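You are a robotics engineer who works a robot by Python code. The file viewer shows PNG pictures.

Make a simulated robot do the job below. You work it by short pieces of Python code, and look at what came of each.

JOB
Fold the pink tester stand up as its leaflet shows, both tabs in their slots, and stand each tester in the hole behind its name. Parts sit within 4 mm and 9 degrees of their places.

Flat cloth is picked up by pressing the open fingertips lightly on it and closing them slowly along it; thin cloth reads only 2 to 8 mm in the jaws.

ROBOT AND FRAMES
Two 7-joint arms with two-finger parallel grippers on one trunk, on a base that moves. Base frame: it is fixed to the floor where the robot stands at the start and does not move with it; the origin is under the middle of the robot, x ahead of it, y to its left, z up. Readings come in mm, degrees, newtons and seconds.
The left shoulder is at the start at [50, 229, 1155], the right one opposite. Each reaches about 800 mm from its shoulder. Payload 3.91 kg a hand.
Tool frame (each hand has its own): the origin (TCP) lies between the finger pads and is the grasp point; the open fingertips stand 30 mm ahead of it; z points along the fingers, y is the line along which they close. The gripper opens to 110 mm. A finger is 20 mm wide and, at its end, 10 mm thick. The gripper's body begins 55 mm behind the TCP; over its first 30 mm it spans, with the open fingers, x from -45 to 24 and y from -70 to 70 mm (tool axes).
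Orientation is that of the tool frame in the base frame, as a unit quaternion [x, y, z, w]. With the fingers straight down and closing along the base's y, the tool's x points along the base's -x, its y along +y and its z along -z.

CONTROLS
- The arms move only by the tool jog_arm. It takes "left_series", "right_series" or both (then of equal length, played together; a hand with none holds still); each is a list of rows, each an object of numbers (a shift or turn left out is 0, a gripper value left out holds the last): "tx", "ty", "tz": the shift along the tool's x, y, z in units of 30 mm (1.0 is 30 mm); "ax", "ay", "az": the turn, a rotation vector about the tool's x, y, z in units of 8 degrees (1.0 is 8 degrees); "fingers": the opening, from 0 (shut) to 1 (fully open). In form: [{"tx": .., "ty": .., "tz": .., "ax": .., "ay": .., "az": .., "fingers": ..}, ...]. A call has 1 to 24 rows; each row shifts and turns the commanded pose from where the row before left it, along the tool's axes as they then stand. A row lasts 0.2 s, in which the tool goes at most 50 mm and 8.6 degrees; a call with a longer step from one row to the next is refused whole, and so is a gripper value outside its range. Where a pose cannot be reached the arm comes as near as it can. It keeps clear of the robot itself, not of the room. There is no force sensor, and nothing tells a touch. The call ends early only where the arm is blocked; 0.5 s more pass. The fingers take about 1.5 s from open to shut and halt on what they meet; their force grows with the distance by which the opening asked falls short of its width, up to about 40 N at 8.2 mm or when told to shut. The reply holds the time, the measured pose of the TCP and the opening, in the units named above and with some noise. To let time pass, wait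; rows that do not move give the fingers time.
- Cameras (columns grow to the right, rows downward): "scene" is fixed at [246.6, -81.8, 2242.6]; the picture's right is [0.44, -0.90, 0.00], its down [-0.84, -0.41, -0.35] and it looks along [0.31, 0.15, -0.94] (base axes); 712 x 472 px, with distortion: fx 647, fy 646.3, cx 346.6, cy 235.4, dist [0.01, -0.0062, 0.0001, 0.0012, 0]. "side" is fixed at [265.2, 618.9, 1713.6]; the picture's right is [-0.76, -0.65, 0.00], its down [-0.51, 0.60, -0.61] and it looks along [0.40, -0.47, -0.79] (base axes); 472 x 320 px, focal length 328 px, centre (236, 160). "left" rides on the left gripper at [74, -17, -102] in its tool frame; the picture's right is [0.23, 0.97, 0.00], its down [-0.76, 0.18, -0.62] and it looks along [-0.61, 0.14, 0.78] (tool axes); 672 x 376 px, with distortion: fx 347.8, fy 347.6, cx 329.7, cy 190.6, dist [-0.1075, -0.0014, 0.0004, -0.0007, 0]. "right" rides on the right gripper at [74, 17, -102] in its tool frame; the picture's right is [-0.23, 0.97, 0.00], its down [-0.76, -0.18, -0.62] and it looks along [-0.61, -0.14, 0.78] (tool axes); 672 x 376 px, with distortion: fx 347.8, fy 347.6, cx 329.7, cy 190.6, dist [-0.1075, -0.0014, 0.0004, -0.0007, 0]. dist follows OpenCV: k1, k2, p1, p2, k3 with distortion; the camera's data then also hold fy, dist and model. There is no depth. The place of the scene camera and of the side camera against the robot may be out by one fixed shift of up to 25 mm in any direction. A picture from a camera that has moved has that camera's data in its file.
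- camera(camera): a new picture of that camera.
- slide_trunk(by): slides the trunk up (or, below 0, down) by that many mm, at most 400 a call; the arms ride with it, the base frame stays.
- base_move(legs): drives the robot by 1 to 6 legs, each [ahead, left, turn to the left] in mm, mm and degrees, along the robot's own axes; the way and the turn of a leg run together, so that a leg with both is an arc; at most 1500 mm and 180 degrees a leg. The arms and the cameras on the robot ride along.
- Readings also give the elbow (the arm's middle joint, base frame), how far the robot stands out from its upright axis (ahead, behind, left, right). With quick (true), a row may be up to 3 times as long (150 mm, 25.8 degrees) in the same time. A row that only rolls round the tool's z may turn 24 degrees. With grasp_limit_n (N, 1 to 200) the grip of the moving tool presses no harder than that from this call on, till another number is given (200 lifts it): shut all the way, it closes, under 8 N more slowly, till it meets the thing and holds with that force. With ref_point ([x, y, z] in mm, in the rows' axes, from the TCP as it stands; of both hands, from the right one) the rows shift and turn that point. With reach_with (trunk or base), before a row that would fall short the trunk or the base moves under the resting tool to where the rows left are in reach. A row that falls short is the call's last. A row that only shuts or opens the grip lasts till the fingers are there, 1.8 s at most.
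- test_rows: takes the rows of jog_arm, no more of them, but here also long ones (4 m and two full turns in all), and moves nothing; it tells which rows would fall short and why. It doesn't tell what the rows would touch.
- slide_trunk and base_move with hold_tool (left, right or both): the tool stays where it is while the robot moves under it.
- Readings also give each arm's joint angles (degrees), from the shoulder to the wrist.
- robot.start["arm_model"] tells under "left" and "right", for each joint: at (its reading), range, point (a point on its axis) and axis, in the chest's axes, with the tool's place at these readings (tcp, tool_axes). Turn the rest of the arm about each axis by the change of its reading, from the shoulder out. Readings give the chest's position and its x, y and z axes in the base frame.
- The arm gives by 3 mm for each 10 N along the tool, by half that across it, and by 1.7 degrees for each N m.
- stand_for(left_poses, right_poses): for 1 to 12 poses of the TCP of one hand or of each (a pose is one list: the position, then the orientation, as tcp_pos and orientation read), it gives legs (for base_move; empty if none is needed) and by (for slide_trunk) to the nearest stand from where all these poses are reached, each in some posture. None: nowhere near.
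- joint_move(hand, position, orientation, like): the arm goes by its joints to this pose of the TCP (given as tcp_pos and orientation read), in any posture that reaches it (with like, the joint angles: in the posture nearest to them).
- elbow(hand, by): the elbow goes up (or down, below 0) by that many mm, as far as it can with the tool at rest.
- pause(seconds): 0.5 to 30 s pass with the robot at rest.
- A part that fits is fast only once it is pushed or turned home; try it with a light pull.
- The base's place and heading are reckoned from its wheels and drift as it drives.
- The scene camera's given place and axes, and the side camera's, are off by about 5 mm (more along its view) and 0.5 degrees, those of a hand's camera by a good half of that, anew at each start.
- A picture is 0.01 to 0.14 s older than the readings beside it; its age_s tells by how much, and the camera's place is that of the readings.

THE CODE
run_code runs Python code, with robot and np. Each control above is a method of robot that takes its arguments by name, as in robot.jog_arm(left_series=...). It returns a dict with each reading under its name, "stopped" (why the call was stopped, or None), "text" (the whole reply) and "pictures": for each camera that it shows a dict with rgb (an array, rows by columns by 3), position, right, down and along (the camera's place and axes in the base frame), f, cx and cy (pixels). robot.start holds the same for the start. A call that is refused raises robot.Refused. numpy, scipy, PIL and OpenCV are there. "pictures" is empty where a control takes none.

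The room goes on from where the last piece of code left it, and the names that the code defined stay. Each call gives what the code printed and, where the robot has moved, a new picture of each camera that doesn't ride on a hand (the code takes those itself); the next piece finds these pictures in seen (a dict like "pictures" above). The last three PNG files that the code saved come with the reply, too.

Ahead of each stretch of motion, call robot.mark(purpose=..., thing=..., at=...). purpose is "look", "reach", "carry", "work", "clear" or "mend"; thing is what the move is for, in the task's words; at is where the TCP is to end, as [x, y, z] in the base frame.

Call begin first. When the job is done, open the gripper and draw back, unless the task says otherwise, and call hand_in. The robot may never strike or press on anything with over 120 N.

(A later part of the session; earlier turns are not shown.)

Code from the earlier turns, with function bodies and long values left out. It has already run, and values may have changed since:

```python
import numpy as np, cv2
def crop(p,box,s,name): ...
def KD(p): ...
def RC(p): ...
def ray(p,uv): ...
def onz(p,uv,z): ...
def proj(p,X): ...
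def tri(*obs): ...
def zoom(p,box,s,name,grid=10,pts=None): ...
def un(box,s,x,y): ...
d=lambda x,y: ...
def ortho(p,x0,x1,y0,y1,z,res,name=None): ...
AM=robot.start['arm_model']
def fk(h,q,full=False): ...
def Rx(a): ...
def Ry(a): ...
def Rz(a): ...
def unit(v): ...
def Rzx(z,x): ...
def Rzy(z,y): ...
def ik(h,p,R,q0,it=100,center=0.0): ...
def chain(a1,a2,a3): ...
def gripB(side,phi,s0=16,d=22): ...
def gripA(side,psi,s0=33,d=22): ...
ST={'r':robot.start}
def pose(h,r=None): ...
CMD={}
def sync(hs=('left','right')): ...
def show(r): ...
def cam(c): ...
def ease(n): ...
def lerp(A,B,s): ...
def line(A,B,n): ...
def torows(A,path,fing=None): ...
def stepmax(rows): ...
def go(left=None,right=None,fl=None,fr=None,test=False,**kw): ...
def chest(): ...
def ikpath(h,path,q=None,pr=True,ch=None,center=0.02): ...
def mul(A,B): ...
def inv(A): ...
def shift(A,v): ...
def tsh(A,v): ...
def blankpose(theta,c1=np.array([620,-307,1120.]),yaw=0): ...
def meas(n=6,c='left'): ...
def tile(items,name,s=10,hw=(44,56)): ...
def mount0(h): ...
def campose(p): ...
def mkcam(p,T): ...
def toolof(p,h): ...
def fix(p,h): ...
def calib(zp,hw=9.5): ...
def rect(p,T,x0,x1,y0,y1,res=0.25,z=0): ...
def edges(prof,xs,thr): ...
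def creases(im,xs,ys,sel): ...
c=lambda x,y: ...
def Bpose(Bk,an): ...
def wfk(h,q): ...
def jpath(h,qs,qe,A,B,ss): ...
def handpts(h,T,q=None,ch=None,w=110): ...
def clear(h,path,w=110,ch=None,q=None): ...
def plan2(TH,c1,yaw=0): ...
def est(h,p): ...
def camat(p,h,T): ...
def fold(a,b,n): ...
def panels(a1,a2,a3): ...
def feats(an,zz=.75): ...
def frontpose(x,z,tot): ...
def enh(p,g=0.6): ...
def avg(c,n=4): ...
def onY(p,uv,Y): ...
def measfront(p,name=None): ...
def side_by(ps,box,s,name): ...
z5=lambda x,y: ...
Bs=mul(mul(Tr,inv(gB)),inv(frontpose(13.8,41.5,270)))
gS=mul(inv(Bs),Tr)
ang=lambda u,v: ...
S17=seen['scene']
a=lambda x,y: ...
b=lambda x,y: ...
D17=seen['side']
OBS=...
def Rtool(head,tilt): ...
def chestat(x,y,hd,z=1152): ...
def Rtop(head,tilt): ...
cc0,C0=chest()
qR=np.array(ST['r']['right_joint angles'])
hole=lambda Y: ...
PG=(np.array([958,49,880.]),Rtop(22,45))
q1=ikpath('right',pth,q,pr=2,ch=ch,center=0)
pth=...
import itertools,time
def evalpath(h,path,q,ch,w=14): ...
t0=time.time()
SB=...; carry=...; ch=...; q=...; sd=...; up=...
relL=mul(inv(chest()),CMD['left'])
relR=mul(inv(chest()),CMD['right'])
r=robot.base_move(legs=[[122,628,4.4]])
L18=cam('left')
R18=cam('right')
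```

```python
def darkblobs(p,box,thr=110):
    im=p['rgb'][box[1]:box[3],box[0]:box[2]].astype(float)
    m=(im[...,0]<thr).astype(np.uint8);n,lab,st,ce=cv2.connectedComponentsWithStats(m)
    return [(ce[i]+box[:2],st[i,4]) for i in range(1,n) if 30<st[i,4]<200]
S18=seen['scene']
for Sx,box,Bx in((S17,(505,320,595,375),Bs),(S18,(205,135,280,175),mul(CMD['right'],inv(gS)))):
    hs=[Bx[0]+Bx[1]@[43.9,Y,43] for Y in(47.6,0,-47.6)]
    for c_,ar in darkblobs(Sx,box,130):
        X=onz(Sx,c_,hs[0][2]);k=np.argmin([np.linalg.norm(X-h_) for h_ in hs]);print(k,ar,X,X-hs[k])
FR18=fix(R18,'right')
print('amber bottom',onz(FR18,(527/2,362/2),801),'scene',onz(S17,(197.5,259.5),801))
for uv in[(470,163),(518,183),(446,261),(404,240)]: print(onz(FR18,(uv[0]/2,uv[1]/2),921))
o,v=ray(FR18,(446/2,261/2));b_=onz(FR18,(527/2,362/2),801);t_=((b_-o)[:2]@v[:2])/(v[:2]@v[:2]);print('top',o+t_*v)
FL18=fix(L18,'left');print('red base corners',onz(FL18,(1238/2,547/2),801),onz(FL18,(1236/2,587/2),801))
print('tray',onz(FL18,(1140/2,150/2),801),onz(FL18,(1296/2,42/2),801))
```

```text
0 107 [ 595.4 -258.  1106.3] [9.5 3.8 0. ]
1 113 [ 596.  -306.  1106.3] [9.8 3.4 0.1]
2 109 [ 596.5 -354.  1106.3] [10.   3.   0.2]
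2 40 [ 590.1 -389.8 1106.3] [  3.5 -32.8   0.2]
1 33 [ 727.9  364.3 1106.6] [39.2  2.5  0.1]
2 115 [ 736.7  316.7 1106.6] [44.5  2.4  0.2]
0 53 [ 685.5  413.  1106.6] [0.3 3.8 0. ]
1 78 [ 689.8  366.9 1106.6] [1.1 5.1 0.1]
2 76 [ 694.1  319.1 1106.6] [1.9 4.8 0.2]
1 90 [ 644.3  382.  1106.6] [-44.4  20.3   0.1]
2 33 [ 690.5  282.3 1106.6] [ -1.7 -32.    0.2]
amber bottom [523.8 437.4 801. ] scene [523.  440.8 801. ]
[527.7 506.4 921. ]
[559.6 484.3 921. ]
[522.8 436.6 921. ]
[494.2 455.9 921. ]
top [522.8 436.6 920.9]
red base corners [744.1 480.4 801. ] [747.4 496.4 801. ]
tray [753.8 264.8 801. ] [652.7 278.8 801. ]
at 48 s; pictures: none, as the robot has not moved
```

```python
OBS={'rose':(568,-29,39,922),'purple':(649,138,39,922),'orange':(779,116,37,922),'amber':(526,471,37,922),'pinkbox':(726,676,39,922),'tray1':(683,266,38,838),'tray2':(738,255,38,838),'goldtray':(837,11,50,845)}
SB=(np.array([602,480,801.7]),Rz(-17));sd=mul(SB,gS)
A=CMD['right'];n=16;ss=ease(n)
def sm(x): x=np.clip(x,0,1);return x*x*(3-2*x)
rp=[]
for s in ss:
    w=sm(s/0.75)*0.6+0.4*min(1,s/0.75)
    p=A[0]+(sd[0]-A[0])*np.array([w,w,0]);p[2]=A[0][2]+(sd[0][2]+10-A[0][2])*s**1.5
    rp.append((p,lerp(A,sd,w)[1]))
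rp+=[shift(sd,[0,0,5]),shift(sd,[0,0,1.5]),sd]
GH=(np.array([756,606,965.]),Rtool(6,0))
Al=CMD['left']
sl=np.r_[ease(16),1,1,1]
lp=[(Al[0]+(GH[0]-Al[0])*np.array([s,1-(1-s)**2,s**2]),lerp(Al,GH,s)[1]) for s in sl]
clear('right',rp,2);clear('left',lp,45)
ikpath('right',rp,pr=4,center=0);ikpath('left',lp,pr=3,center=0)
cs=np.array([[x,y,z] for x in(0,37,75) for y in(80,40,0,-80) for z in(0,43)])
for T,U in zip(rp,lp):
    Bq=mul(T,inv(gS));Xc=cs@Bq[1].T+Bq[0]
    d=min(np.linalg.norm(Xc-p,axis=1).min()-rr for p,rr in handpts('left',U,w=45))
    da=min(np.hypot(max(0,np.hypot(x[0]-526,x[1]-471)-37),max(0,x[2]-922)) for x in Xc)
    print(round(d),round(da),end=' | ')
r=go(lp,rp,test=True)
```

```text
right {'rose': (19, 18), 'purple': (40, 16), 'amber': (37, 11), 'tray1': (14, 15), 'tray2': (70, 14)} q [  49.   38.  -90.  109. -154.   14.   26.]
left {'pinkbox': (13, 15)} q [ 132.   12. -147.   81.  -22.   50.  172.]
0 [ 82.  54. -77. 103. -43.  52. -58.] 0.0 0.0 elbow [ 477. -120. 1128.]
4 [ 82.  53. -84. 113. -55.  35. -46.] 0.0 0.0 elbow [ 479. -118. 1125.]
8 [  81.   45.  -99.  123. -123.   16.   20.] 0.0 0.0 elbow [ 506.  -87. 1114.]
12 [  56.   40.  -90.  117. -149.   20.   28.] 0.0 0.0 elbow [ 485.  -64. 1013.]
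16 [  50.   38.  -90.  110. -154.   14.   27.] 0.0 0.0 elbow [472. -56. 986.]
18 [  49.   38.  -90.  109. -154.   14.   26.] 0.0 0.0 elbow [471. -55. 984.]
0 [  93.   69. -110.  118.   34.   21.  136.] 0.0 0.0 elbow [ 345.  854. 1152.]
3 [ 123.   64. -137.  110.    7.   27.  167.] 0.0 0.0 elbow [ 351.  843. 1220.]
5 [ 134.   54. -147.  103.    2.   34.  172.] 28.4 6.3 elbow [ 369.  816. 1274.]
6 [ 137.   49. -147.  101.   -1.   37.  172.] 57.3 12.8 elbow [ 378.  800. 1294.]
7 [ 138.   45. -147.   98.   -4.   39.  172.] 80.0 18.0 elbow [ 387.  783. 1311.]
8 [ 139.   40. -147.   95.   -7.   42.  172.] 98.4 22.2 elbow [ 398.  764. 1325.]
9 [ 139.   35. -147.   93.  -10.   44.  172.] 114.1 25.8 elbow [ 409.  744. 1336.]
10 [ 138.   30. -147.   90.  -12.   45.  172.] 128.2 29.0 elbow [ 422.  722. 1343.]
11 [ 137.   26. -147.   88.  -15.   47.  172.] 141.4 32.1 elbow [ 435.  699. 1348.]
12 [ 135.   21. -147.   86.  -17.   48.  172.] 154.2 35.1 elbow [ 448.  675. 1350.]
13 [ 134.   16. -147.   84.  -20.   49.  172.] 165.7 37.9 elbow [ 460.  652. 1348.]
14 [ 133.   13. -147.   82.  -22.   50.  172.] 172.7 39.8 elbow [ 467.  636. 1346.]
15 [ 132.   12. -147.   81.  -22.   50.  172.] 175.6 40.6 elbow [ 471.  630. 1344.]
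16 [ 132.   12. -147.   81.  -22.   50.  172.] 175.6 40.6 elbow [ 471.  630. 1344.]
17 [ 132.   12. -147.   81.  -22.   50.  172.] 175.6 40.6 elbow [ 471.  630. 1344.]
18 [ 132.   12. -147.   81.  -22.   50.  172.] 175.6 40.6 elbow [ 471.  630. 1344.]
28 162 | 29 158 | 29 150 | 29 139 | 30 127 | 29 111 | 28 95 | 32 76 | 39 57 | 48 44 | 59 40 | 71 40 | 84 40 | 95 40 | 102 40 | 106 40 | 110 40 | 112 40 | 113 40 | {'left_series': (19, array([16.5,  6.8])), 'right_series': (19, array([25.7,  2.7]))}
left hand would fall short: row 6, 7, 8, 9, 10, 11, 12, 13, 14 (row 6: joint 3, 7 at its end (1 is at the shoulder); short by 9.0 mm and 5.0 degrees; another posture of the arm reaches the last pose; with reach_with the robot looks for a place from which the rows are in reach)
at 48 s; pictures: scene, side
```

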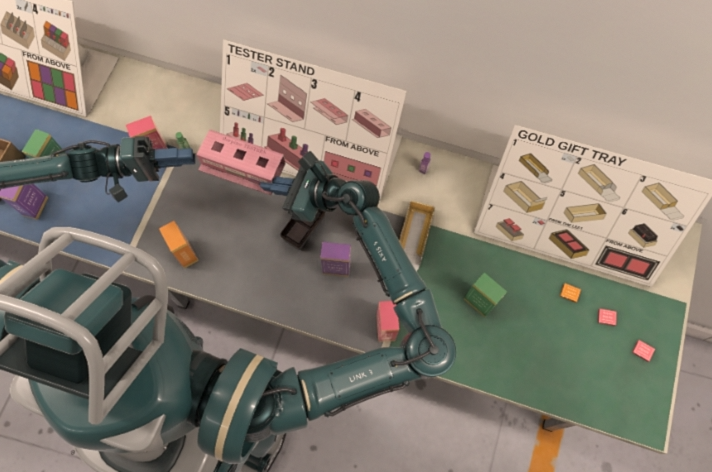

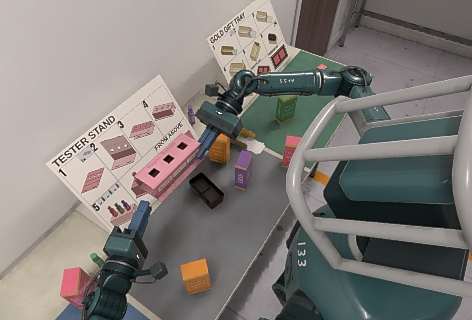

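```python
cc,C=chest()
qs=np.array(ST['r']['left_joint angles'])
qe,e,er=ik('left',C.T@(GH[0]-cc),C.T@GH[1],[85,35,-85,70,80,-86,25],60,0.0);print(qe,e,er)
sl=np.r_[ease(17),1,1]
jp=jpath('left',qs,qe,Al,GH,sl)
lp=[(Al[0]+(GH[0]-Al[0])*np.array([s,1-(1-s)**2,s**2]),T[1]) for s,T in zip(sl,jp)]
clear('left',lp,45);ikpath('left',lp,pr=2,center=0)
for T,U in zip(rp,lp):
    Bq=mul(T,inv(gS));Xc=cs@Bq[1].T+Bq[0]
    print(round(min(np.linalg.norm(Xc-p,axis=1).min()-rr for p,rr in handpts('left',U,w=45))),end=' | ')
r=go(lp,rp,test=True)
```

```text
[ 86.4  35.5 -83.1  70.4  85.6 -93.6  36.9] 1.2655702821113533e-06 3.0648456049747997e-07
left {'pinkbox': (13, 16)} q [ 108.   32. -121.   70.  112.  -75.   34.]
0 [  89.   70. -106.  120.   39.   18.  130.] 0.0 0.0 elbow [ 341.  855. 1145.]
2 [  90.   74. -103.  124.   38.    3.  125.] 0.0 0.0 elbow [ 324.  861. 1147.]
4 [ 101.   73. -110.  126.   39.  -15.  121.] 0.0 0.0 elbow [ 323.  861. 1166.]
6 [ 111.   69. -116.  125.   48.  -30.  112.] 0.0 0.0 elbow [ 340.  853. 1190.]
8 [ 118.   62. -121.  120.   60.  -42.  101.] 0.0 0.0 elbow [ 367.  837. 1218.]
10 [ 120.   53. -124.  111.   76.  -50.   85.] 0.0 0.0 elbow [ 399.  812. 1242.]
12 [ 118.   44. -124.   97.   93.  -58.   66.] 0.0 0.0 elbow [ 434.  781. 1251.]
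14 [ 111.   36. -123.   80.  107.  -69.   44.] 0.0 0.0 elbow [ 472.  746. 1237.]
16 [ 108.   32. -121.   70.  112.  -75.   34.] 0.0 0.0 elbow [ 490.  727. 1224.]
18 [ 108.   32. -121.   70.  112.  -75.   34.] 0.0 0.0 elbow [ 490.  727. 1224.]
28 | 29 | 29 | 30 | 32 | 30 | 32 | 38 | 47 | 57 | 69 | 81 | 93 | 104 | 108 | 108 | 110 | 112 | 113 | {'left_series': (19, array([15.5,  8.9])), 'right_series': (19, array([25.7,  2.7]))}
every row is in reach
at 48 s; pictures: scene, side
```

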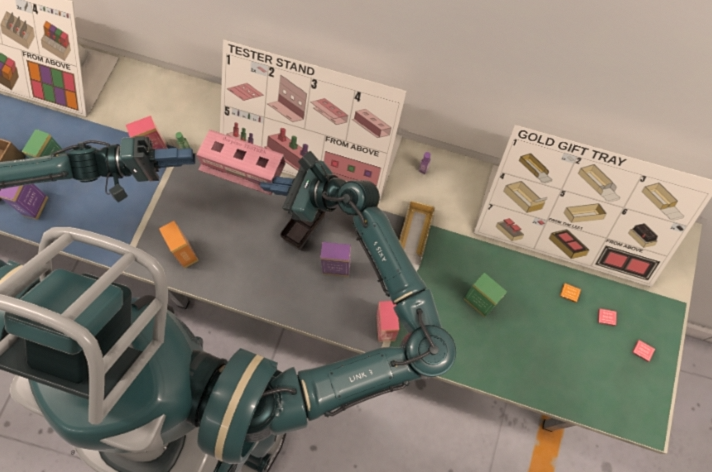

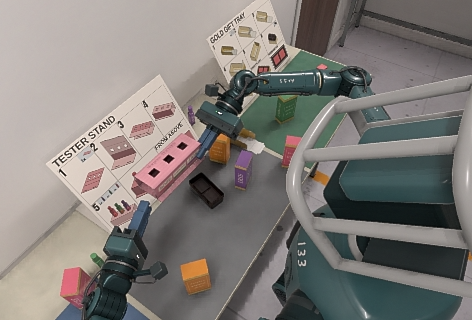

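```python
GH=(np.array([752,606,980.]),Rtool(6,0))
qe,e,er=ik('left',C.T@(GH[0]-cc),C.T@GH[1],[85,35,-85,70,80,-86,25],60,0.0)
sl=ease(18)
jp=jpath('left',qs,qe,Al,GH,sl)
lp=[(Al[0]+(GH[0]-Al[0])*np.array([s,1-(1-s)**2,s**2]),T[1]) for s,T in zip(sl,jp)]
rp2=[A,A]+rp[:16]
robot.mark(purpose='carry',thing='pink tester stand',at=sd[0].round().tolist())
r=go(lp,rp2,fl=[0.12]*3+[0.4]*15)
L19=cam('left');R19=cam('right')
Tl=est('left',L19);Tr=est('right',R19)
zoom(L19,(0,0,672,376),2,'a.png',50);zoom(R19,(0,0,672,376),2,'b.png',50)
```

```text
{'left_series': (18, array([14.5,  8.4])), 'right_series': (18, array([25.7,  2.7]))}
t 51.8 stopped None base [197.7, 329.9, 3.8] chest [200.8, 331.5, 1152.2]
  left [751.2 606.7 981. ] w 44.3 dp [-0.8  0.7  1. ] dR [-0.2  0.1 -0.2] q [ 105.   34. -113.   71.  107.  -81.   36.]
  right [591.1 391.9 837.4] w 1.2 dp [ 0.8 -0.4  0.5] dR [ 0.1 -0.2  0.2] q [  46.   38.  -85.  110. -145.   16.   15.]
left read-CMD [-0.8  0.7  1. ] cam-CMD [1.7 0.1 1.8] dR [-0.23, 0.1, -0.16] [-0.23, 0.09, -0.2]
right read-CMD [ 0.8 -0.4  0.5] cam-CMD [-0.4  0.1 -0.7] dR [0.14, -0.19, 0.21] [0.25, -0.14, 0.19]
at 52 s; pictures: scene, side, a.png, b.png
```

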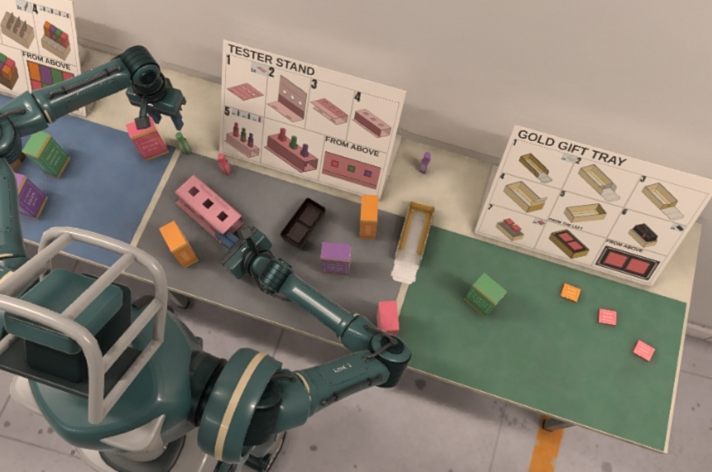

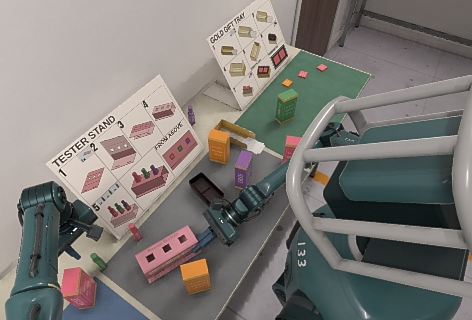

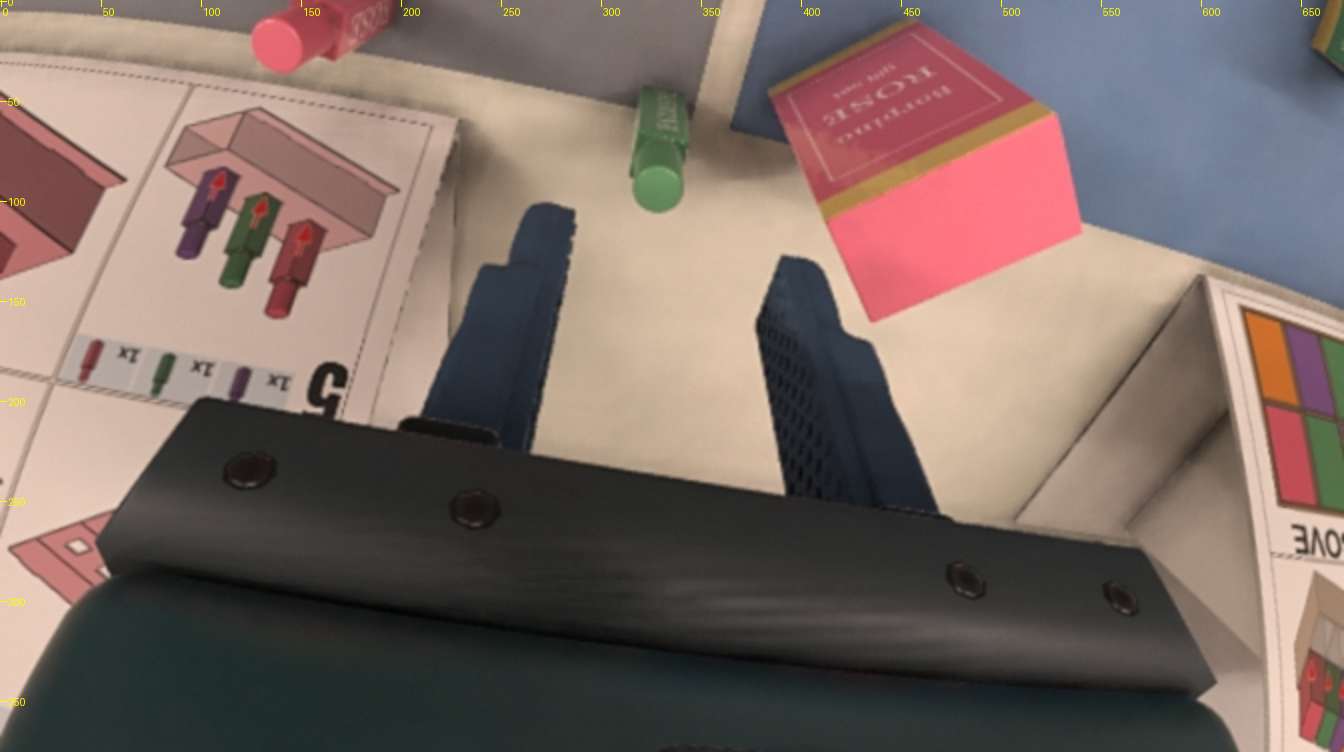

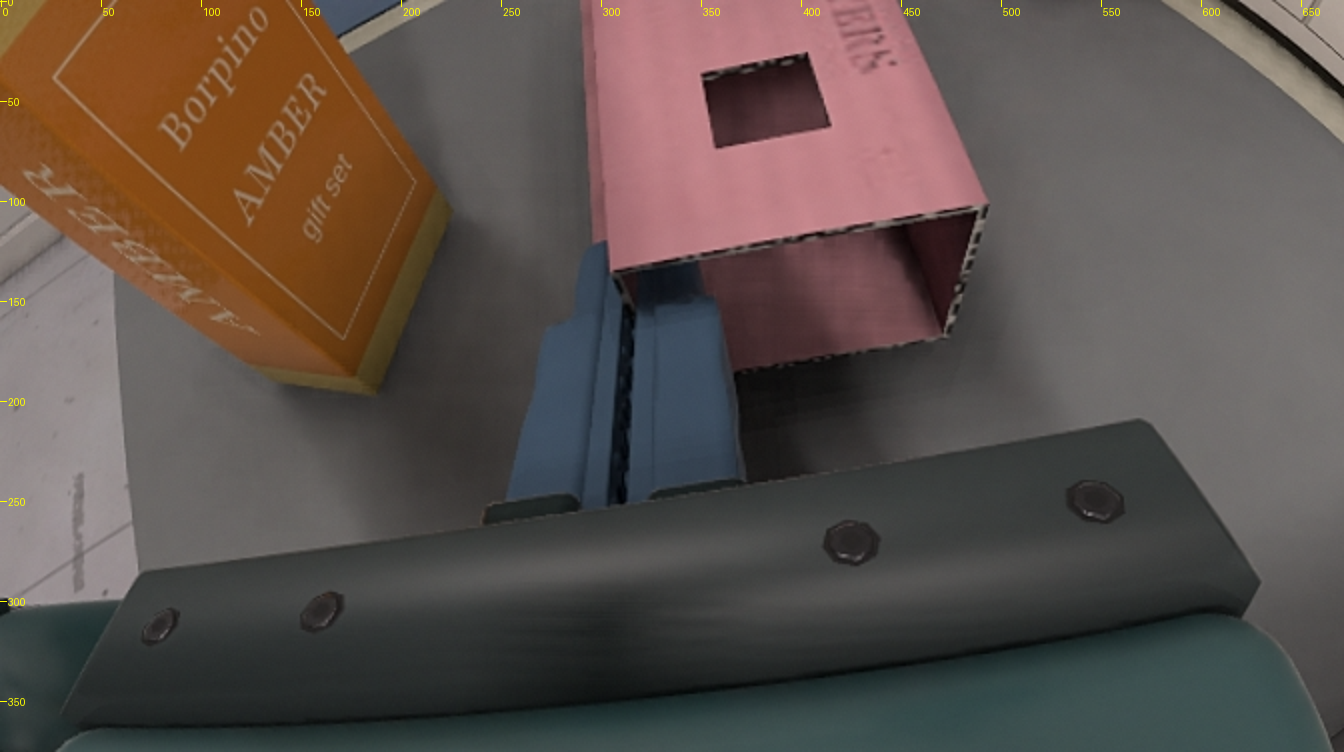

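```python
robot.mark(purpose='carry',thing='pink tester stand',at=sd[0].round().tolist())
r=go(right=[shift(sd,[0,0,5.5]),shift(sd,[0,0,2]),sd])
R20=cam('right');Tr=est('right',R20);print(mul(Tr,inv(gS))[0])
out=tsh(sd,[0,0,-42])
robot.mark(purpose='clear',thing='pink tester stand',at=out[0].round().tolist())
r=go(right=[sd]+line(sd,out,5),fr=0.12)
R21=cam('right');Tr=est('right',R21)
zoom(R21,(0,0,672,376),2,'a.png',50)
zoom(L19,(300,30,360,115),12,'b.png',10);zoom(L19,(115,0,215,50),10,'c.png',10)
```

```text
{'right_series': (3, array([4.5, 0. ]))}
t 52.8 stopped None base [197.7, 329.9, 3.8] chest [200.8, 331.4, 1152.2]
  left [751.2 606.5 981. ] w 44.3 dp [-0.8  0.5  1. ] dR [-0.2 -0.  -0.2] q [ 105.   34. -113.   72.  107.  -80.   36.]
  right [590.1 392.9 825.4] w 1.2 dp [-0.2  0.6 -1.5] dR [ 0.2 -0.2  0.1] q [  45.   37.  -85.  109. -145.   15.   14.]
right read-CMD [-0.2  0.6 -1.5] cam-CMD [0.2 0.1 0.6] dR [0.19, -0.15, 0.14] [0.19, -0.2, 0.18]
[601.8 480.4 801.6]
{'right_series': (6, array([11.7,  0. ]))}
t 54.9 stopped None base [197.7, 329.9, 3.8] chest [200.8, 331.3, 1152.2]
  left [751.2 606.5 981. ] w 44.3 dp [-0.8  0.5  1. ] dR [-0.2  0.1 -0.2] q [ 105.   34. -113.   72.  107.  -80.   36.]
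  right [579.1 357.1 845.7] w 13.0 dp [-0.   1.2  1.2] dR [ 0.2 -0.2  0.1] q [  46.   46.  -86.  116. -143.   14.   13.]
right read-CMD [-0.   1.2  1.2] cam-CMD [1.5 0.3 0.2] dR [0.19, -0.15, 0.14] [0.22, -0.1, 0.11]
at 55 s; pictures: scene, side, a.png, b.png, c.png
```

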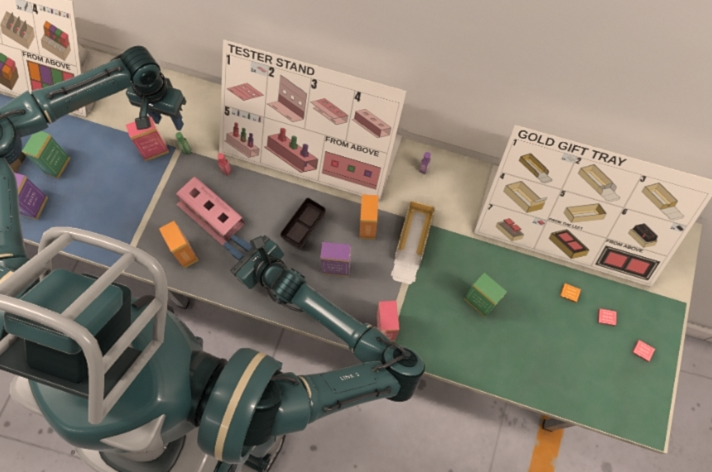

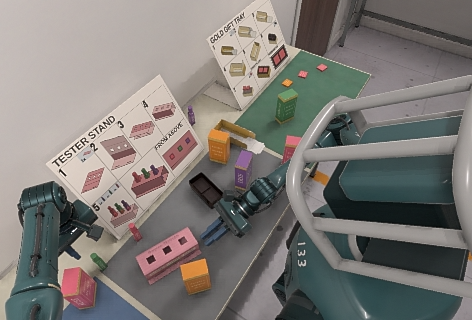

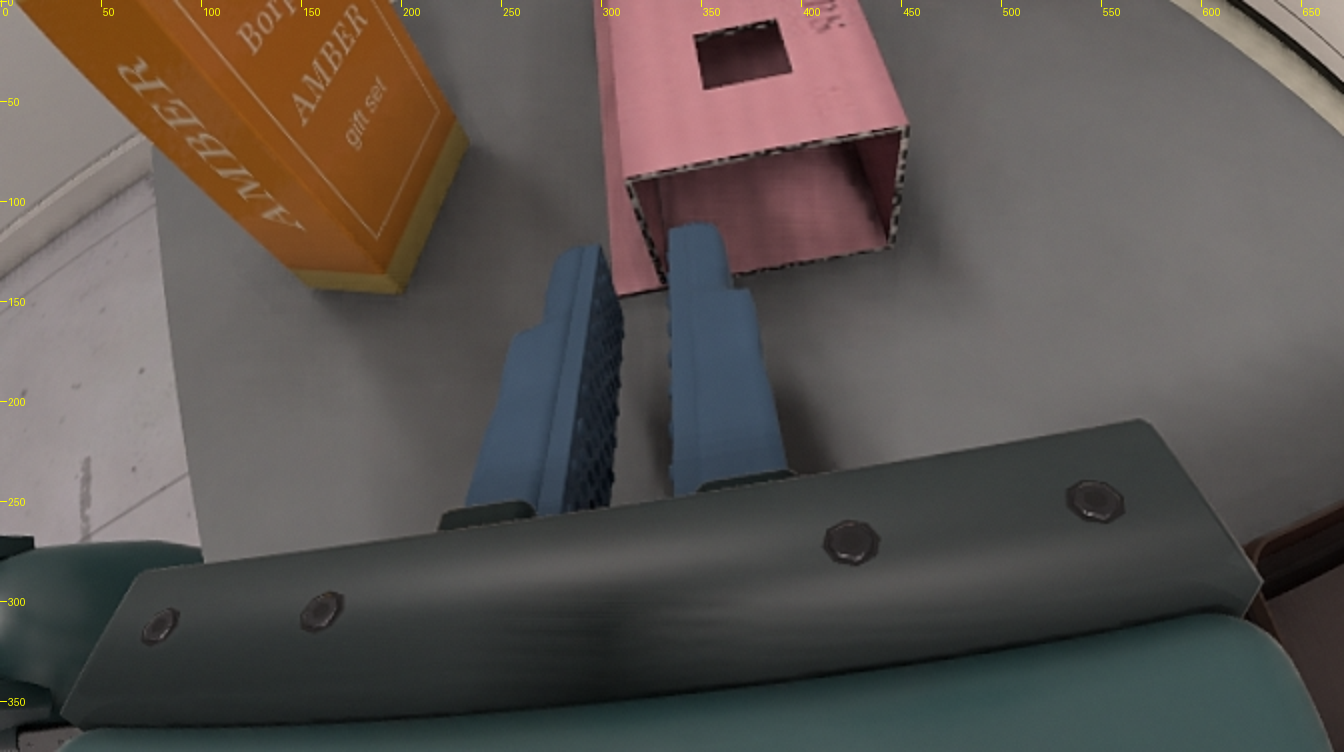

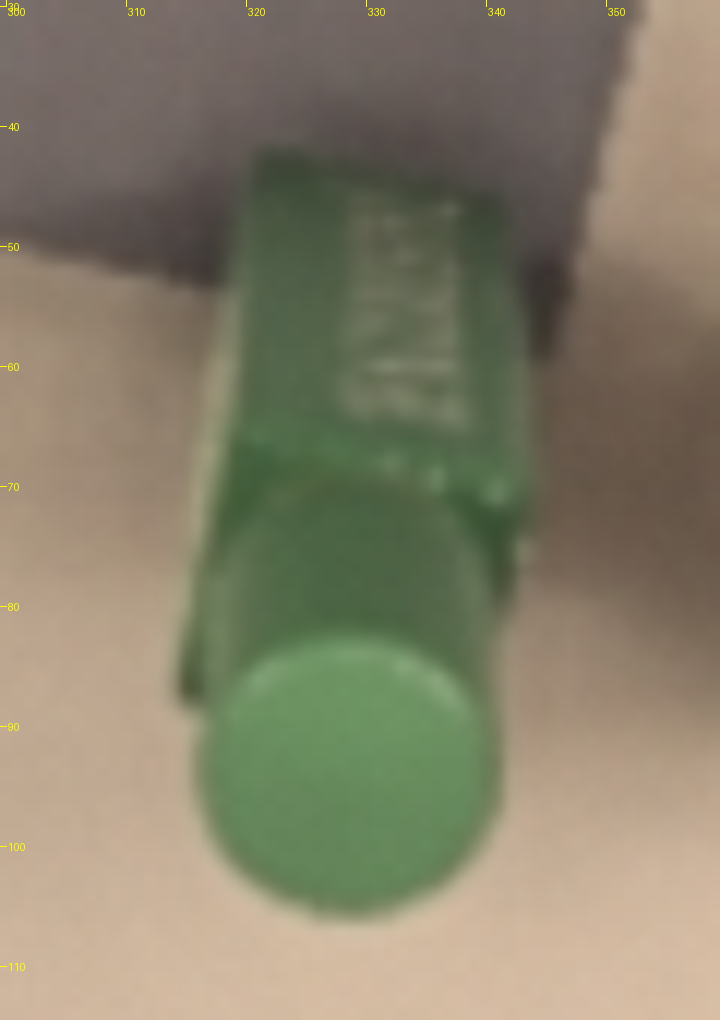

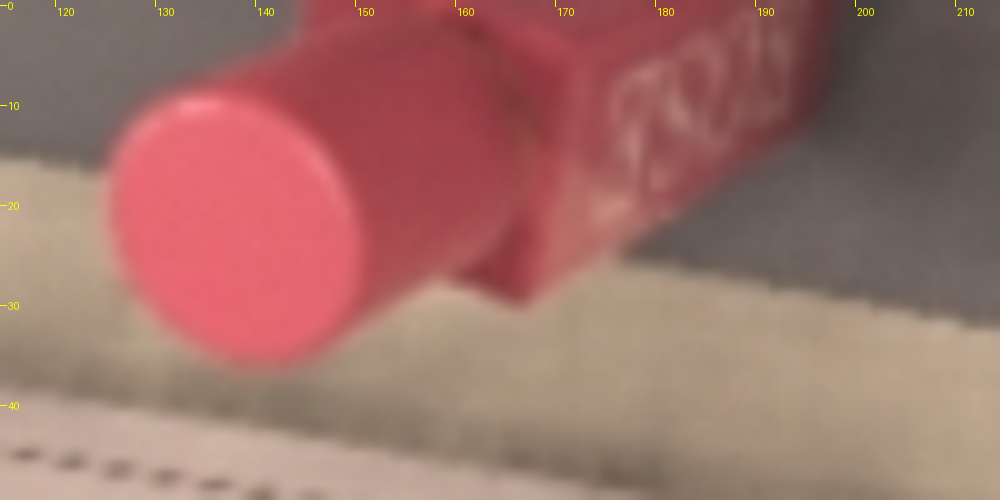

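```python
Tl=lerp(est('left',L19),CMD['left'],0.3);FL19=camat(L19,'left',Tl)
b=lambda x,y:un((300,30),12,x,y);c=lambda x,y:un((115,0),10,x,y)
def seg(p,u,v,z):
    A_=onz(p,u,z);B_=onz(p,v,z);d=B_-A_;return (A_+B_)/2,round(float(np.linalg.norm(d)),1),round(float(np.degrees(np.arctan2(d[1],d[0]))),1)
print('green cap',onz(FL19,b(350,775),882.3),seg(FL19,b(195,775),b(505,775),882.3))
print('bottom',seg(FL19,b(250,143),b(507,197),801.3),'shoulder',seg(FL19,b(226,420),b(535,487),856.3),'side',seg(FL19,b(226,420),b(178,700),856.3))
print('red cap',onz(FL19,c(235,230),882.3),'side',seg(FL19,c(578,55),c(527,307),856.3),'back',seg(FL19,c(435,280),c(527,307),856.3))
print('pinkbox',[onz(FL19,(u/2,v/2),921) for u,v in[(828,222),(872,322),(1081,231),(1058,113)]],onz(FL19,(769/2,91/2),801))
FR21=camat(R21,'right',Tr)
zoom(R21,(290,0,470,160),6,'a.png',20,pts=proj(FR21,np.array([[0,-79.8,.75],[13.8,-79.8,43.2],[74.9,-79.8,43.2],[74.9,-79.8,0],[33.8,-57.8,43.2],[54.1,-57.8,43.2],[33.8,-37.4,43.2],[54.1,-37.4,43.2]])@SB[1].T+SB[0]))
```

```text
left read-CMD [-0.8  0.5  1. ] cam-CMD [1.7 0.1 1.8] dR [-0.23, 0.1, -0.16] [-0.23, 0.09, -0.2]
green cap [763.6 606.7 882.3] (array([763.6, 606.7, 882.3]), 16.0, 109.1)
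bottom (array([755.1, 605.2, 801.3]), 17.4, 97.3) shoulder (array([755.5, 605.5, 856.3]), 17.6, 96.6) side (array([764.8, 598. , 856.3]), 16.7, 8.4)
red cap [755.6 489.  882.3] side (array([756.4, 497.8, 856.3]), 16.8, -5.7) back (array([764.7, 493.9, 856.3]), 6.1, 89.5)
pinkbox [array([741.9, 646.4, 921. ]), array([765.7, 672.9, 921. ]), array([719.6, 713. , 921. ]), array([695.5, 686.6, 921. ])] [742.2 646.  801. ]
at 55 s; pictures: a.png
```

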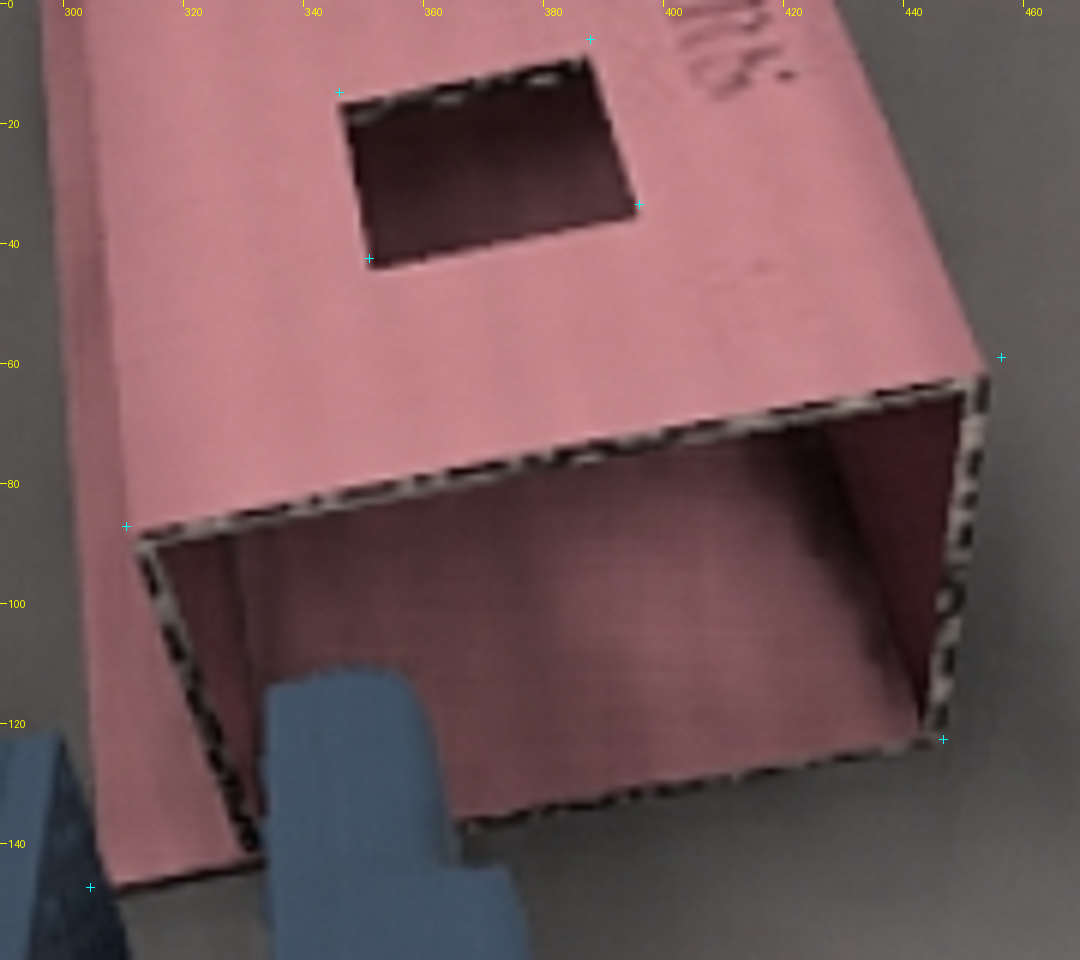

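```python
def quad(a,b,c_,d,n=25):
    a,b,c_,d=map(np.array,(a,b,c_,d))
    return np.array([(a+(b-a)*u)*(1-v)+(d+(c_-d)*u)*v for u in np.linspace(0,1,n) for v in np.linspace(0,1,n)])
LEAF=np.vstack([quad([786,529,801],[841,114,801],[985,132,1068],[930,546,1068]),quad([866,-124,801],[920,-535,801],[1063,-517,1068],[1009,-106,1068]),quad([985,132,1068],[930,546,1068],[960,550,801],[1015,136,801]),quad([1035,100,801],[1062,-120,801],[1062,-120,1200],[1035,100,1200])])
def leafclear(h,path,w):
    print(h,'leaflet/wall',min((round(float(np.linalg.norm(LEAF-p,axis=1).min()-rr)),i) for i,T in enumerate(path) for p,rr in handpts(h,T,w=w)))
PUR=np.array([964,52,870.])
Rp=Rtop(24,52);PG=(PUR-15*Rp[:,2],Rp)
Ppre=tsh(shift(PG,[0,0,15]),[0,0,-50])
A=CMD['right'];ss=ease(20)
def bez(p0,p1,p2,p3,s): return (1-s)**3*p0+3*s*(1-s)**2*p1+3*s*s*(1-s)*p2+s**3*p3
rp=[(bez(A[0],A[0]+[0,-25,190],Ppre[0]+[-150,-20,150],Ppre[0],s),lerp(A,Ppre,sm(s*1.1))[1]) for s in ss]
clear('right',rp+[PG],36);leafclear('right',rp+[PG],36);ikpath('right',rp+[PG],pr=3,center=0)
print(np.array([T[0] for T in rp]))
r=go(right=rp+[PG],test=True)
```

```text
right {'rose': (31, 0), 'purple': (23, 3), 'orange': (26, 18), 'amber': (50, 0), 'tray1': (16, 0), 'tray2': (72, 0), 'goldtray': (32, 20)} q [ 67.  35. -71.  41. -83.  31. -31.]
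right leaflet/wall (25, 20)
0 [  47.   46.  -85.  117. -142.   15.   14.] 0.0 0.0 elbow [446. -92. 996.]
3 [  54.   54.  -82.  127. -136.   23.   18.] 0.0 0.0 elbow [ 443. -121. 1038.]
6 [  63.   65.  -78.  130. -124.   28.   21.] 0.0 0.0 elbow [ 418. -157. 1089.]
9 [  70.   72.  -75.  124. -113.   34.   20.] 0.0 0.0 elbow [ 394. -175. 1117.]
12 [  73.   71.  -75.  110. -108.   38.   17.] 0.0 0.0 elbow [ 400. -172. 1121.]
15 [  73.   62.  -76.   89. -104.   37.    8.] 0.0 0.0 elbow [ 437. -149. 1109.]
18 [ 70.  49. -75.  65. -93.  33. -11.] 0.0 0.0 elbow [ 484. -104. 1083.]
20 [ 67.  35. -71.  41. -83.  31. -31.] 0.0 0.0 elbow [ 523.  -38. 1055.]
[[ 579.2  354.5  853.1]
 [ 580.5  350.1  871.5]
 [ 584.8  339.6  898.1]
 [ 592.5  324.1  923.7]
 [ 603.1  304.8  946.3]
 [ 616.5  282.5  965.8]
 [ 632.3  257.8  982.2]
 [ 650.3  231.5  995.4]
 [ 670.3  204.2 1005.5]
 [ 691.9  176.6 1012.3]
 [ 715.   149.5 1015.8]
 [ 739.3  123.5 1015.9]
 [ 764.6   99.4 1012.7]
 [ 790.6   77.7 1006.1]
 [ 817.    59.3  995.9]
 [ 843.6   44.9  982.3]
 [ 870.2   35.   965.1]
 [ 894.8   30.6  945.8]
 [ 910.4   30.5  931.7]
 [ 917.2   31.2  925. ]]
{'right_series': (21, array([60.4,  4.8]))}
every row is in reach
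at 55 s; pictures: scene, side
```

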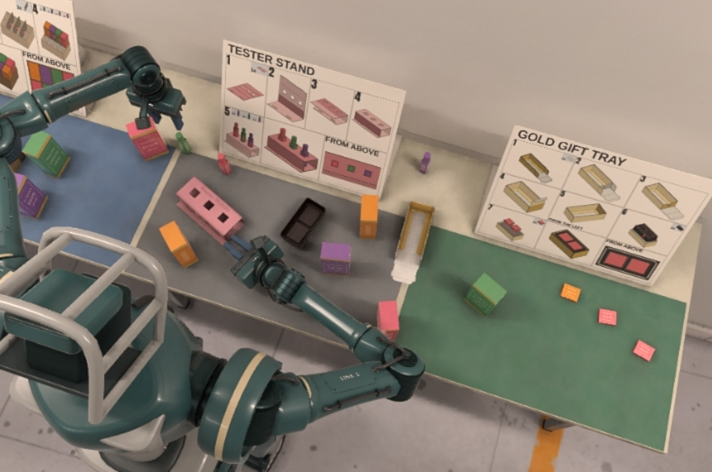

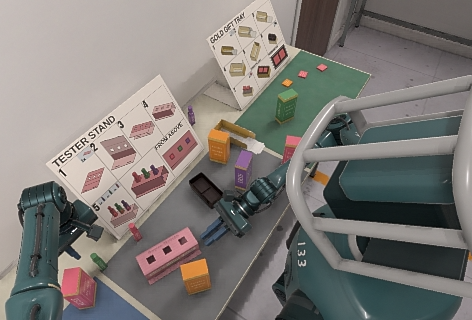

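```python
rp=[(bez(A[0],A[0]+[-10,-20,230],Ppre[0]+[-150,-30,170],Ppre[0],s),lerp(A,Ppre,sm(s*1.1))[1]) for s in ss]
clear('right',rp,36);leafclear('right',rp,36)
CMD['left']=Tl
GRN=np.array([763.7,606.6,877.5]);GG=(GRN,Rtool(7,0))
lp=[Tl]*12+line(Tl,shift(GG,[0,0,42]),8)
robot.mark(purpose='reach',thing='IRIS tester',at=PG[0].round().tolist())
r=go(lp,rp,fl=[0.4]*12+[0.28]*8,fr=[0.12]*3+[0.34]*17)
L22=avg('left',2);R22=avg('right',3)
Tl=est('left',L22);Tr=est('right',R22)
zoom(L22,(260,40,420,200),6,'a.png',10);zoom(R22,(0,0,672,376),2,'b.png',50)
```

```text
right {'rose': (32, 0), 'purple': (33, 3), 'orange': (27, 18), 'amber': (49, 0), 'tray1': (17, 0), 'tray2': (72, 0), 'goldtray': (71, 19)} q [ 69.  48. -74.  62. -91.  33. -14.]
right leaflet/wall (52, 18)
{'left_series': (20, array([11.2,  0.2])), 'right_series': (20, array([36.5,  4.8]))}
t 59.4 stopped None base [197.7, 329.9, 3.8] chest [200.5, 331.5, 1149.7]
  left [763.  607.6 918.3] w 31.2 dp [-0.7  1.  -1.2] dR [ 0.  -0.3 -0.1] q [  99.   32. -116.   68.  106.  -74.   35.]
  right [917.2  32.6 923.5] w 36.9 dp [-0.   1.4 -1.5] dR [ 0.3  0.  -0.1] q [ 68.  48. -72.  62. -93.  33. -14.]
left read-CMD [-0.7  1.  -1.2] cam-CMD [-0.2  0.9 -0.9] dR [0.02, -0.34, -0.12] [0.04, -0.31, -0.11]
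right read-CMD [-0.   1.4 -1.5] cam-CMD [ 0.1  1.2 -2.4] dR [0.29, 0.03, -0.1] [0.32, 0.03, 0.05]
at 59 s; pictures: scene, side, a.png, b.png
```

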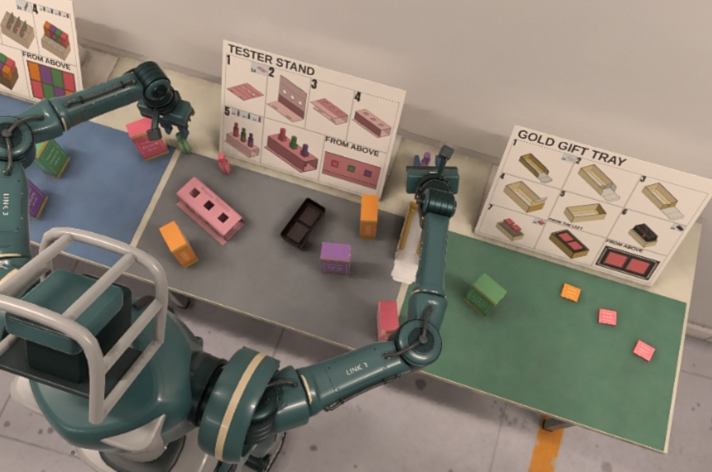

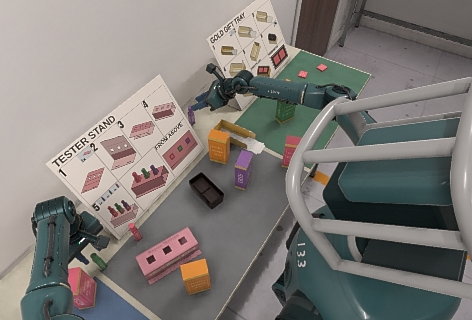

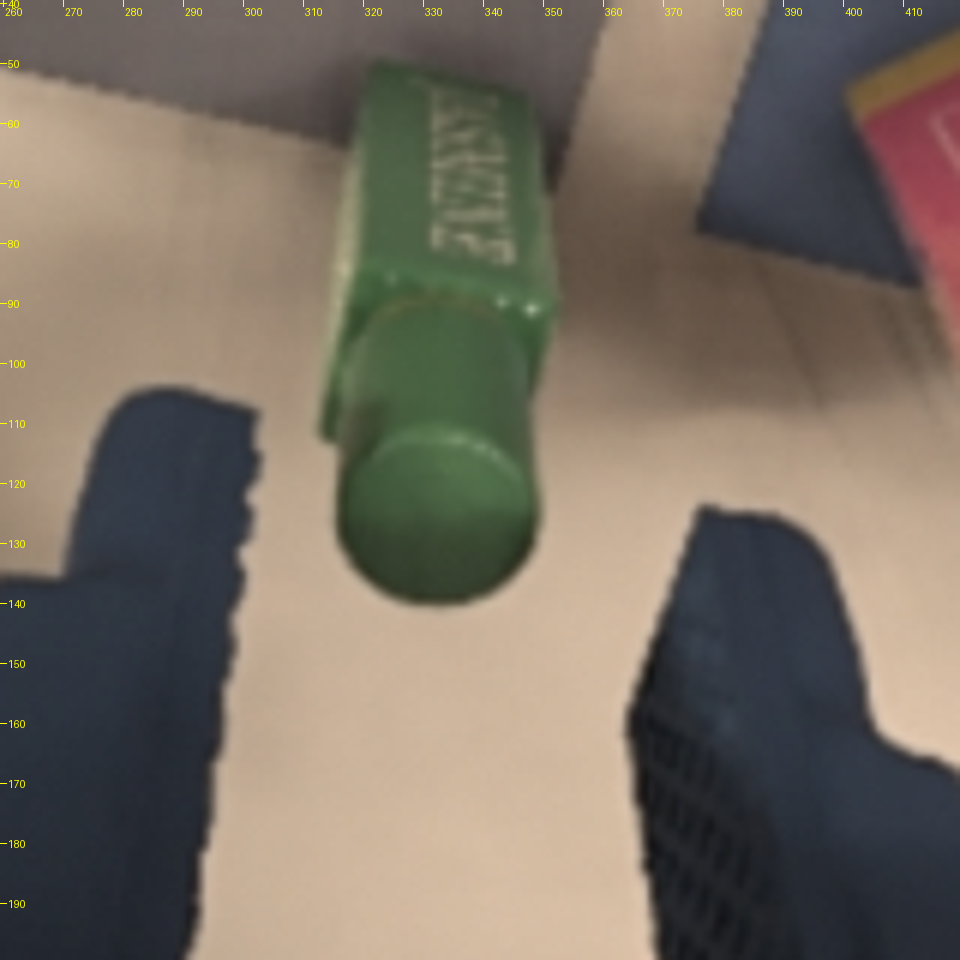

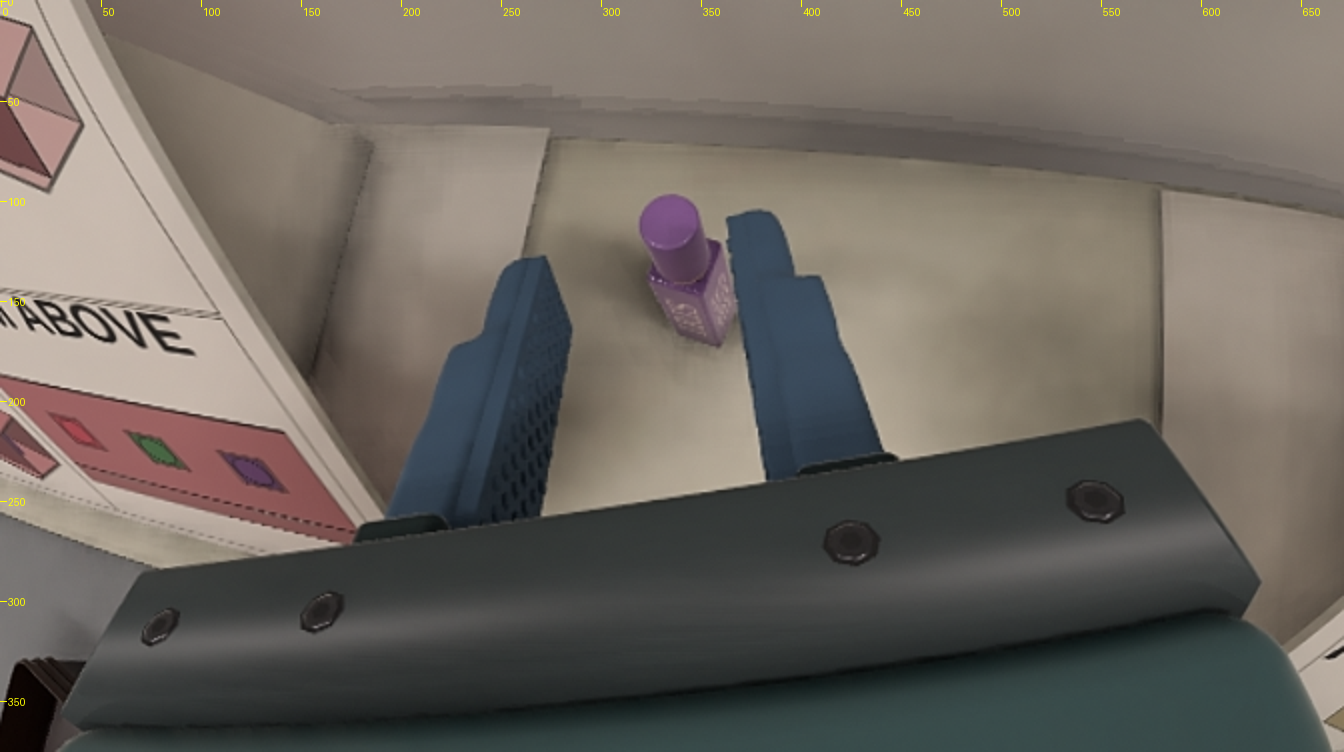

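```python
FL22=camat(L22,'left',Tl);FR22=camat(R22,'right',Tr)
b=lambda x,y:un((260,40),6,x,y)
print('green cap',onz(FL22,b(438,515),882.3),seg(FL22,b(335,515),b(541,515),882.3),'bottom',seg(FL22,b(368,58),b(532,95),801.3),'shoulder',seg(FL22,b(355,258),b(560,305),856.3))
print('tool',Tl[0])
zoom(enh(R22,0.8),(310,88,380,180),11,'a.png',10)
```

```text
green cap [763.2 606.5 882.3] (array([763.2, 606.5, 882.3]), 15.6, 110.2) bottom (array([754.9, 605.1, 801.3]), 17.7, 97.4) shoulder (array([755.1, 605.4, 856.3]), 17.7, 96.6)
tool [763.2 607.6 918.5]
at 59 s; pictures: a.png
```

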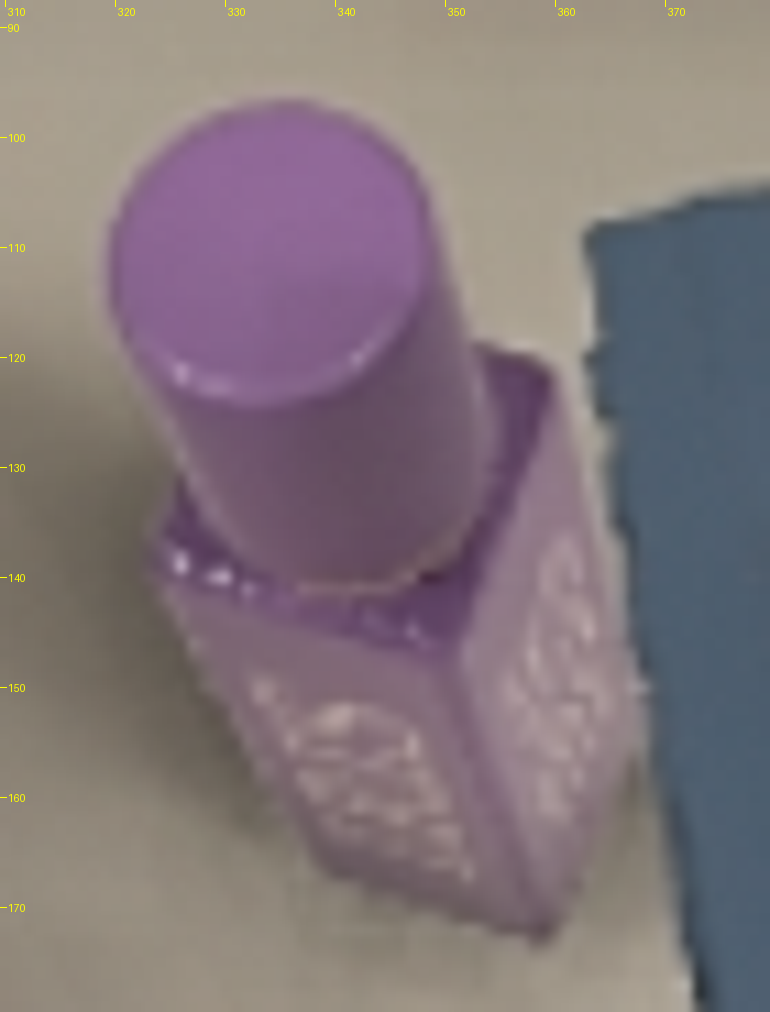

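```python
c=lambda x,y:un((310,88),11,x,y)
print('cap',onz(FR22,c(271,252),882.3),seg(FR22,c(106,252),c(436,252),882.3))
print('shoulder near',seg(FR22,c(140,568),c(455,665),856.3),'right',seg(FR22,c(455,665),c(557,362),856.3),'diag',seg(FR22,c(140,568),c(557,362),856.3))
print('bottom near',seg(FR22,c(322,878),c(552,952),801.3),'right',seg(FR22,c(552,952),c(640,735),801.3))
print('leaflet edge',onz(FR22,(395/2,500/2),801),[tri((FR22,uv),(FR22,uv))[1] for uv in []])
for uv in[(100,20),(200,200),(300,375)]:
    o,v=ray(FR22,(uv[0]/2,uv[1]/2));n=np.cross(np.array([985,132,1068.])-[841,114,801],np.array([786,529,801.])-[841,114,801]);print(o+v*((np.array([841,114,801.])-o)@n)/(v@n))
```

```text
cap [961.   47.1 882.3] (array([961. ,  47.2, 882.3]), 15.4, -78.9)
shoulder near (array([952.5,  48. , 856.3]), 17.7, -95.3) right (array([960.3,  38.7, 856.3]), 17.3, -2.8) diag (array([961.1,  47.6, 856.3]), 24.3, -49.7)
bottom near (array([952. ,  47.6, 801.3]), 16.2, -95.0) right (array([959.1,  38.7, 801.3]), 15.7, -6.7)
leaflet edge [865.9 143.8 801. ] []
[938.4 115.9 979.1]
[921.8 114.6 948.5]
[897.9 115.7 905.2]
at 59 s; pictures: none, as the robot has not moved
```

```python
CMD['left']=Tl;CMD['right']=Tr
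GG=(np.array([763.4,606.5,877.5]),Rtool(7,0))
PUR=np.array([961,47.3,875.]);PG=(PUR-18*Rp[:,2],Rp)
lp=[shift(GG,[0,0,37])]+line(shift(GG,[0,0,37]),GG,6)
rp=line(Tr,PG,7)
leafclear('right',rp,36);clear('right',rp,36)
robot.mark(purpose='reach',thing='JASMINE tester and IRIS tester',at=GG[0].round().tolist())
r=go(lp,rp,fl=0.26,fr=0.30)
r=go([GG],[PG],fl=0.0,fr=0.0,grasp_limit_n=15)
L23=avg('left',2);R23=avg('right',2)
Tl=est('left',L23);Tr=est('right',R23)
zoom(L23,(270,40,400,200),6,'a.png',10);zoom(enh(R23,0.8),(260,60,400,220),6,'b.png',10)
```

```text
right leaflet/wall (34, 6)
right {'rose': (67, 6), 'orange': (26, 2), 'goldtray': (39, 6)} q [ 67.  37. -69.  45. -86.  32. -28.]
{'left_series': (7, array([8.9, 0.3])), 'right_series': (7, array([10.1,  0.1]))}
t 61.0 stopped None base [197.7, 329.9, 3.8] chest [200.5, 331.5, 1149.7]
  left [765.  606.4 878.3] w 28.5 dp [ 1.6 -0.1  0.8] dR [0.1 0.1 0.2] q [  94.   30. -116.   65.  104.  -71.   35.]
  right [947.2  40.2 887.5] w 33.1 dp [-0.8 -1.3  1.4] dR [-0.1 -0.2  0.1] q [ 67.  38. -69.  46. -87.  32. -27.]
{'left_series': (1, array([0., 0.])), 'right_series': (1, array([0., 0.]))}
t 63.1 stopped None base [197.7, 329.9, 3.8] chest [200.4, 331.5, 1149.7]
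  left [765.  606.6 878.3] w 17.2 dp [1.6 0.1 0.8] dR [0.1 0.1 0.2] q [  94.   30. -116.   65.  104.  -71.   35.]
  right [947.4  39.7 887.4] w 15.2 dp [-0.6 -1.8  1.3] dR [-0.2 -0.2 -0.1] q [ 67.  38. -69.  46. -86.  32. -27.]
left read-CMD [1.6 0.1 0.8] cam-CMD [ 1.6 -0.4  1.3] dR [0.11, 0.12, 0.22] [0.22, 0.02, 0.25]
right read-CMD [-0.6 -1.8  1.3] cam-CMD [-0.8 -2.2  1.3] dR [-0.19, -0.18, -0.1] [-0.07, -0.19, -0.01]
at 63 s; pictures: scene, side, a.png, b.png
```

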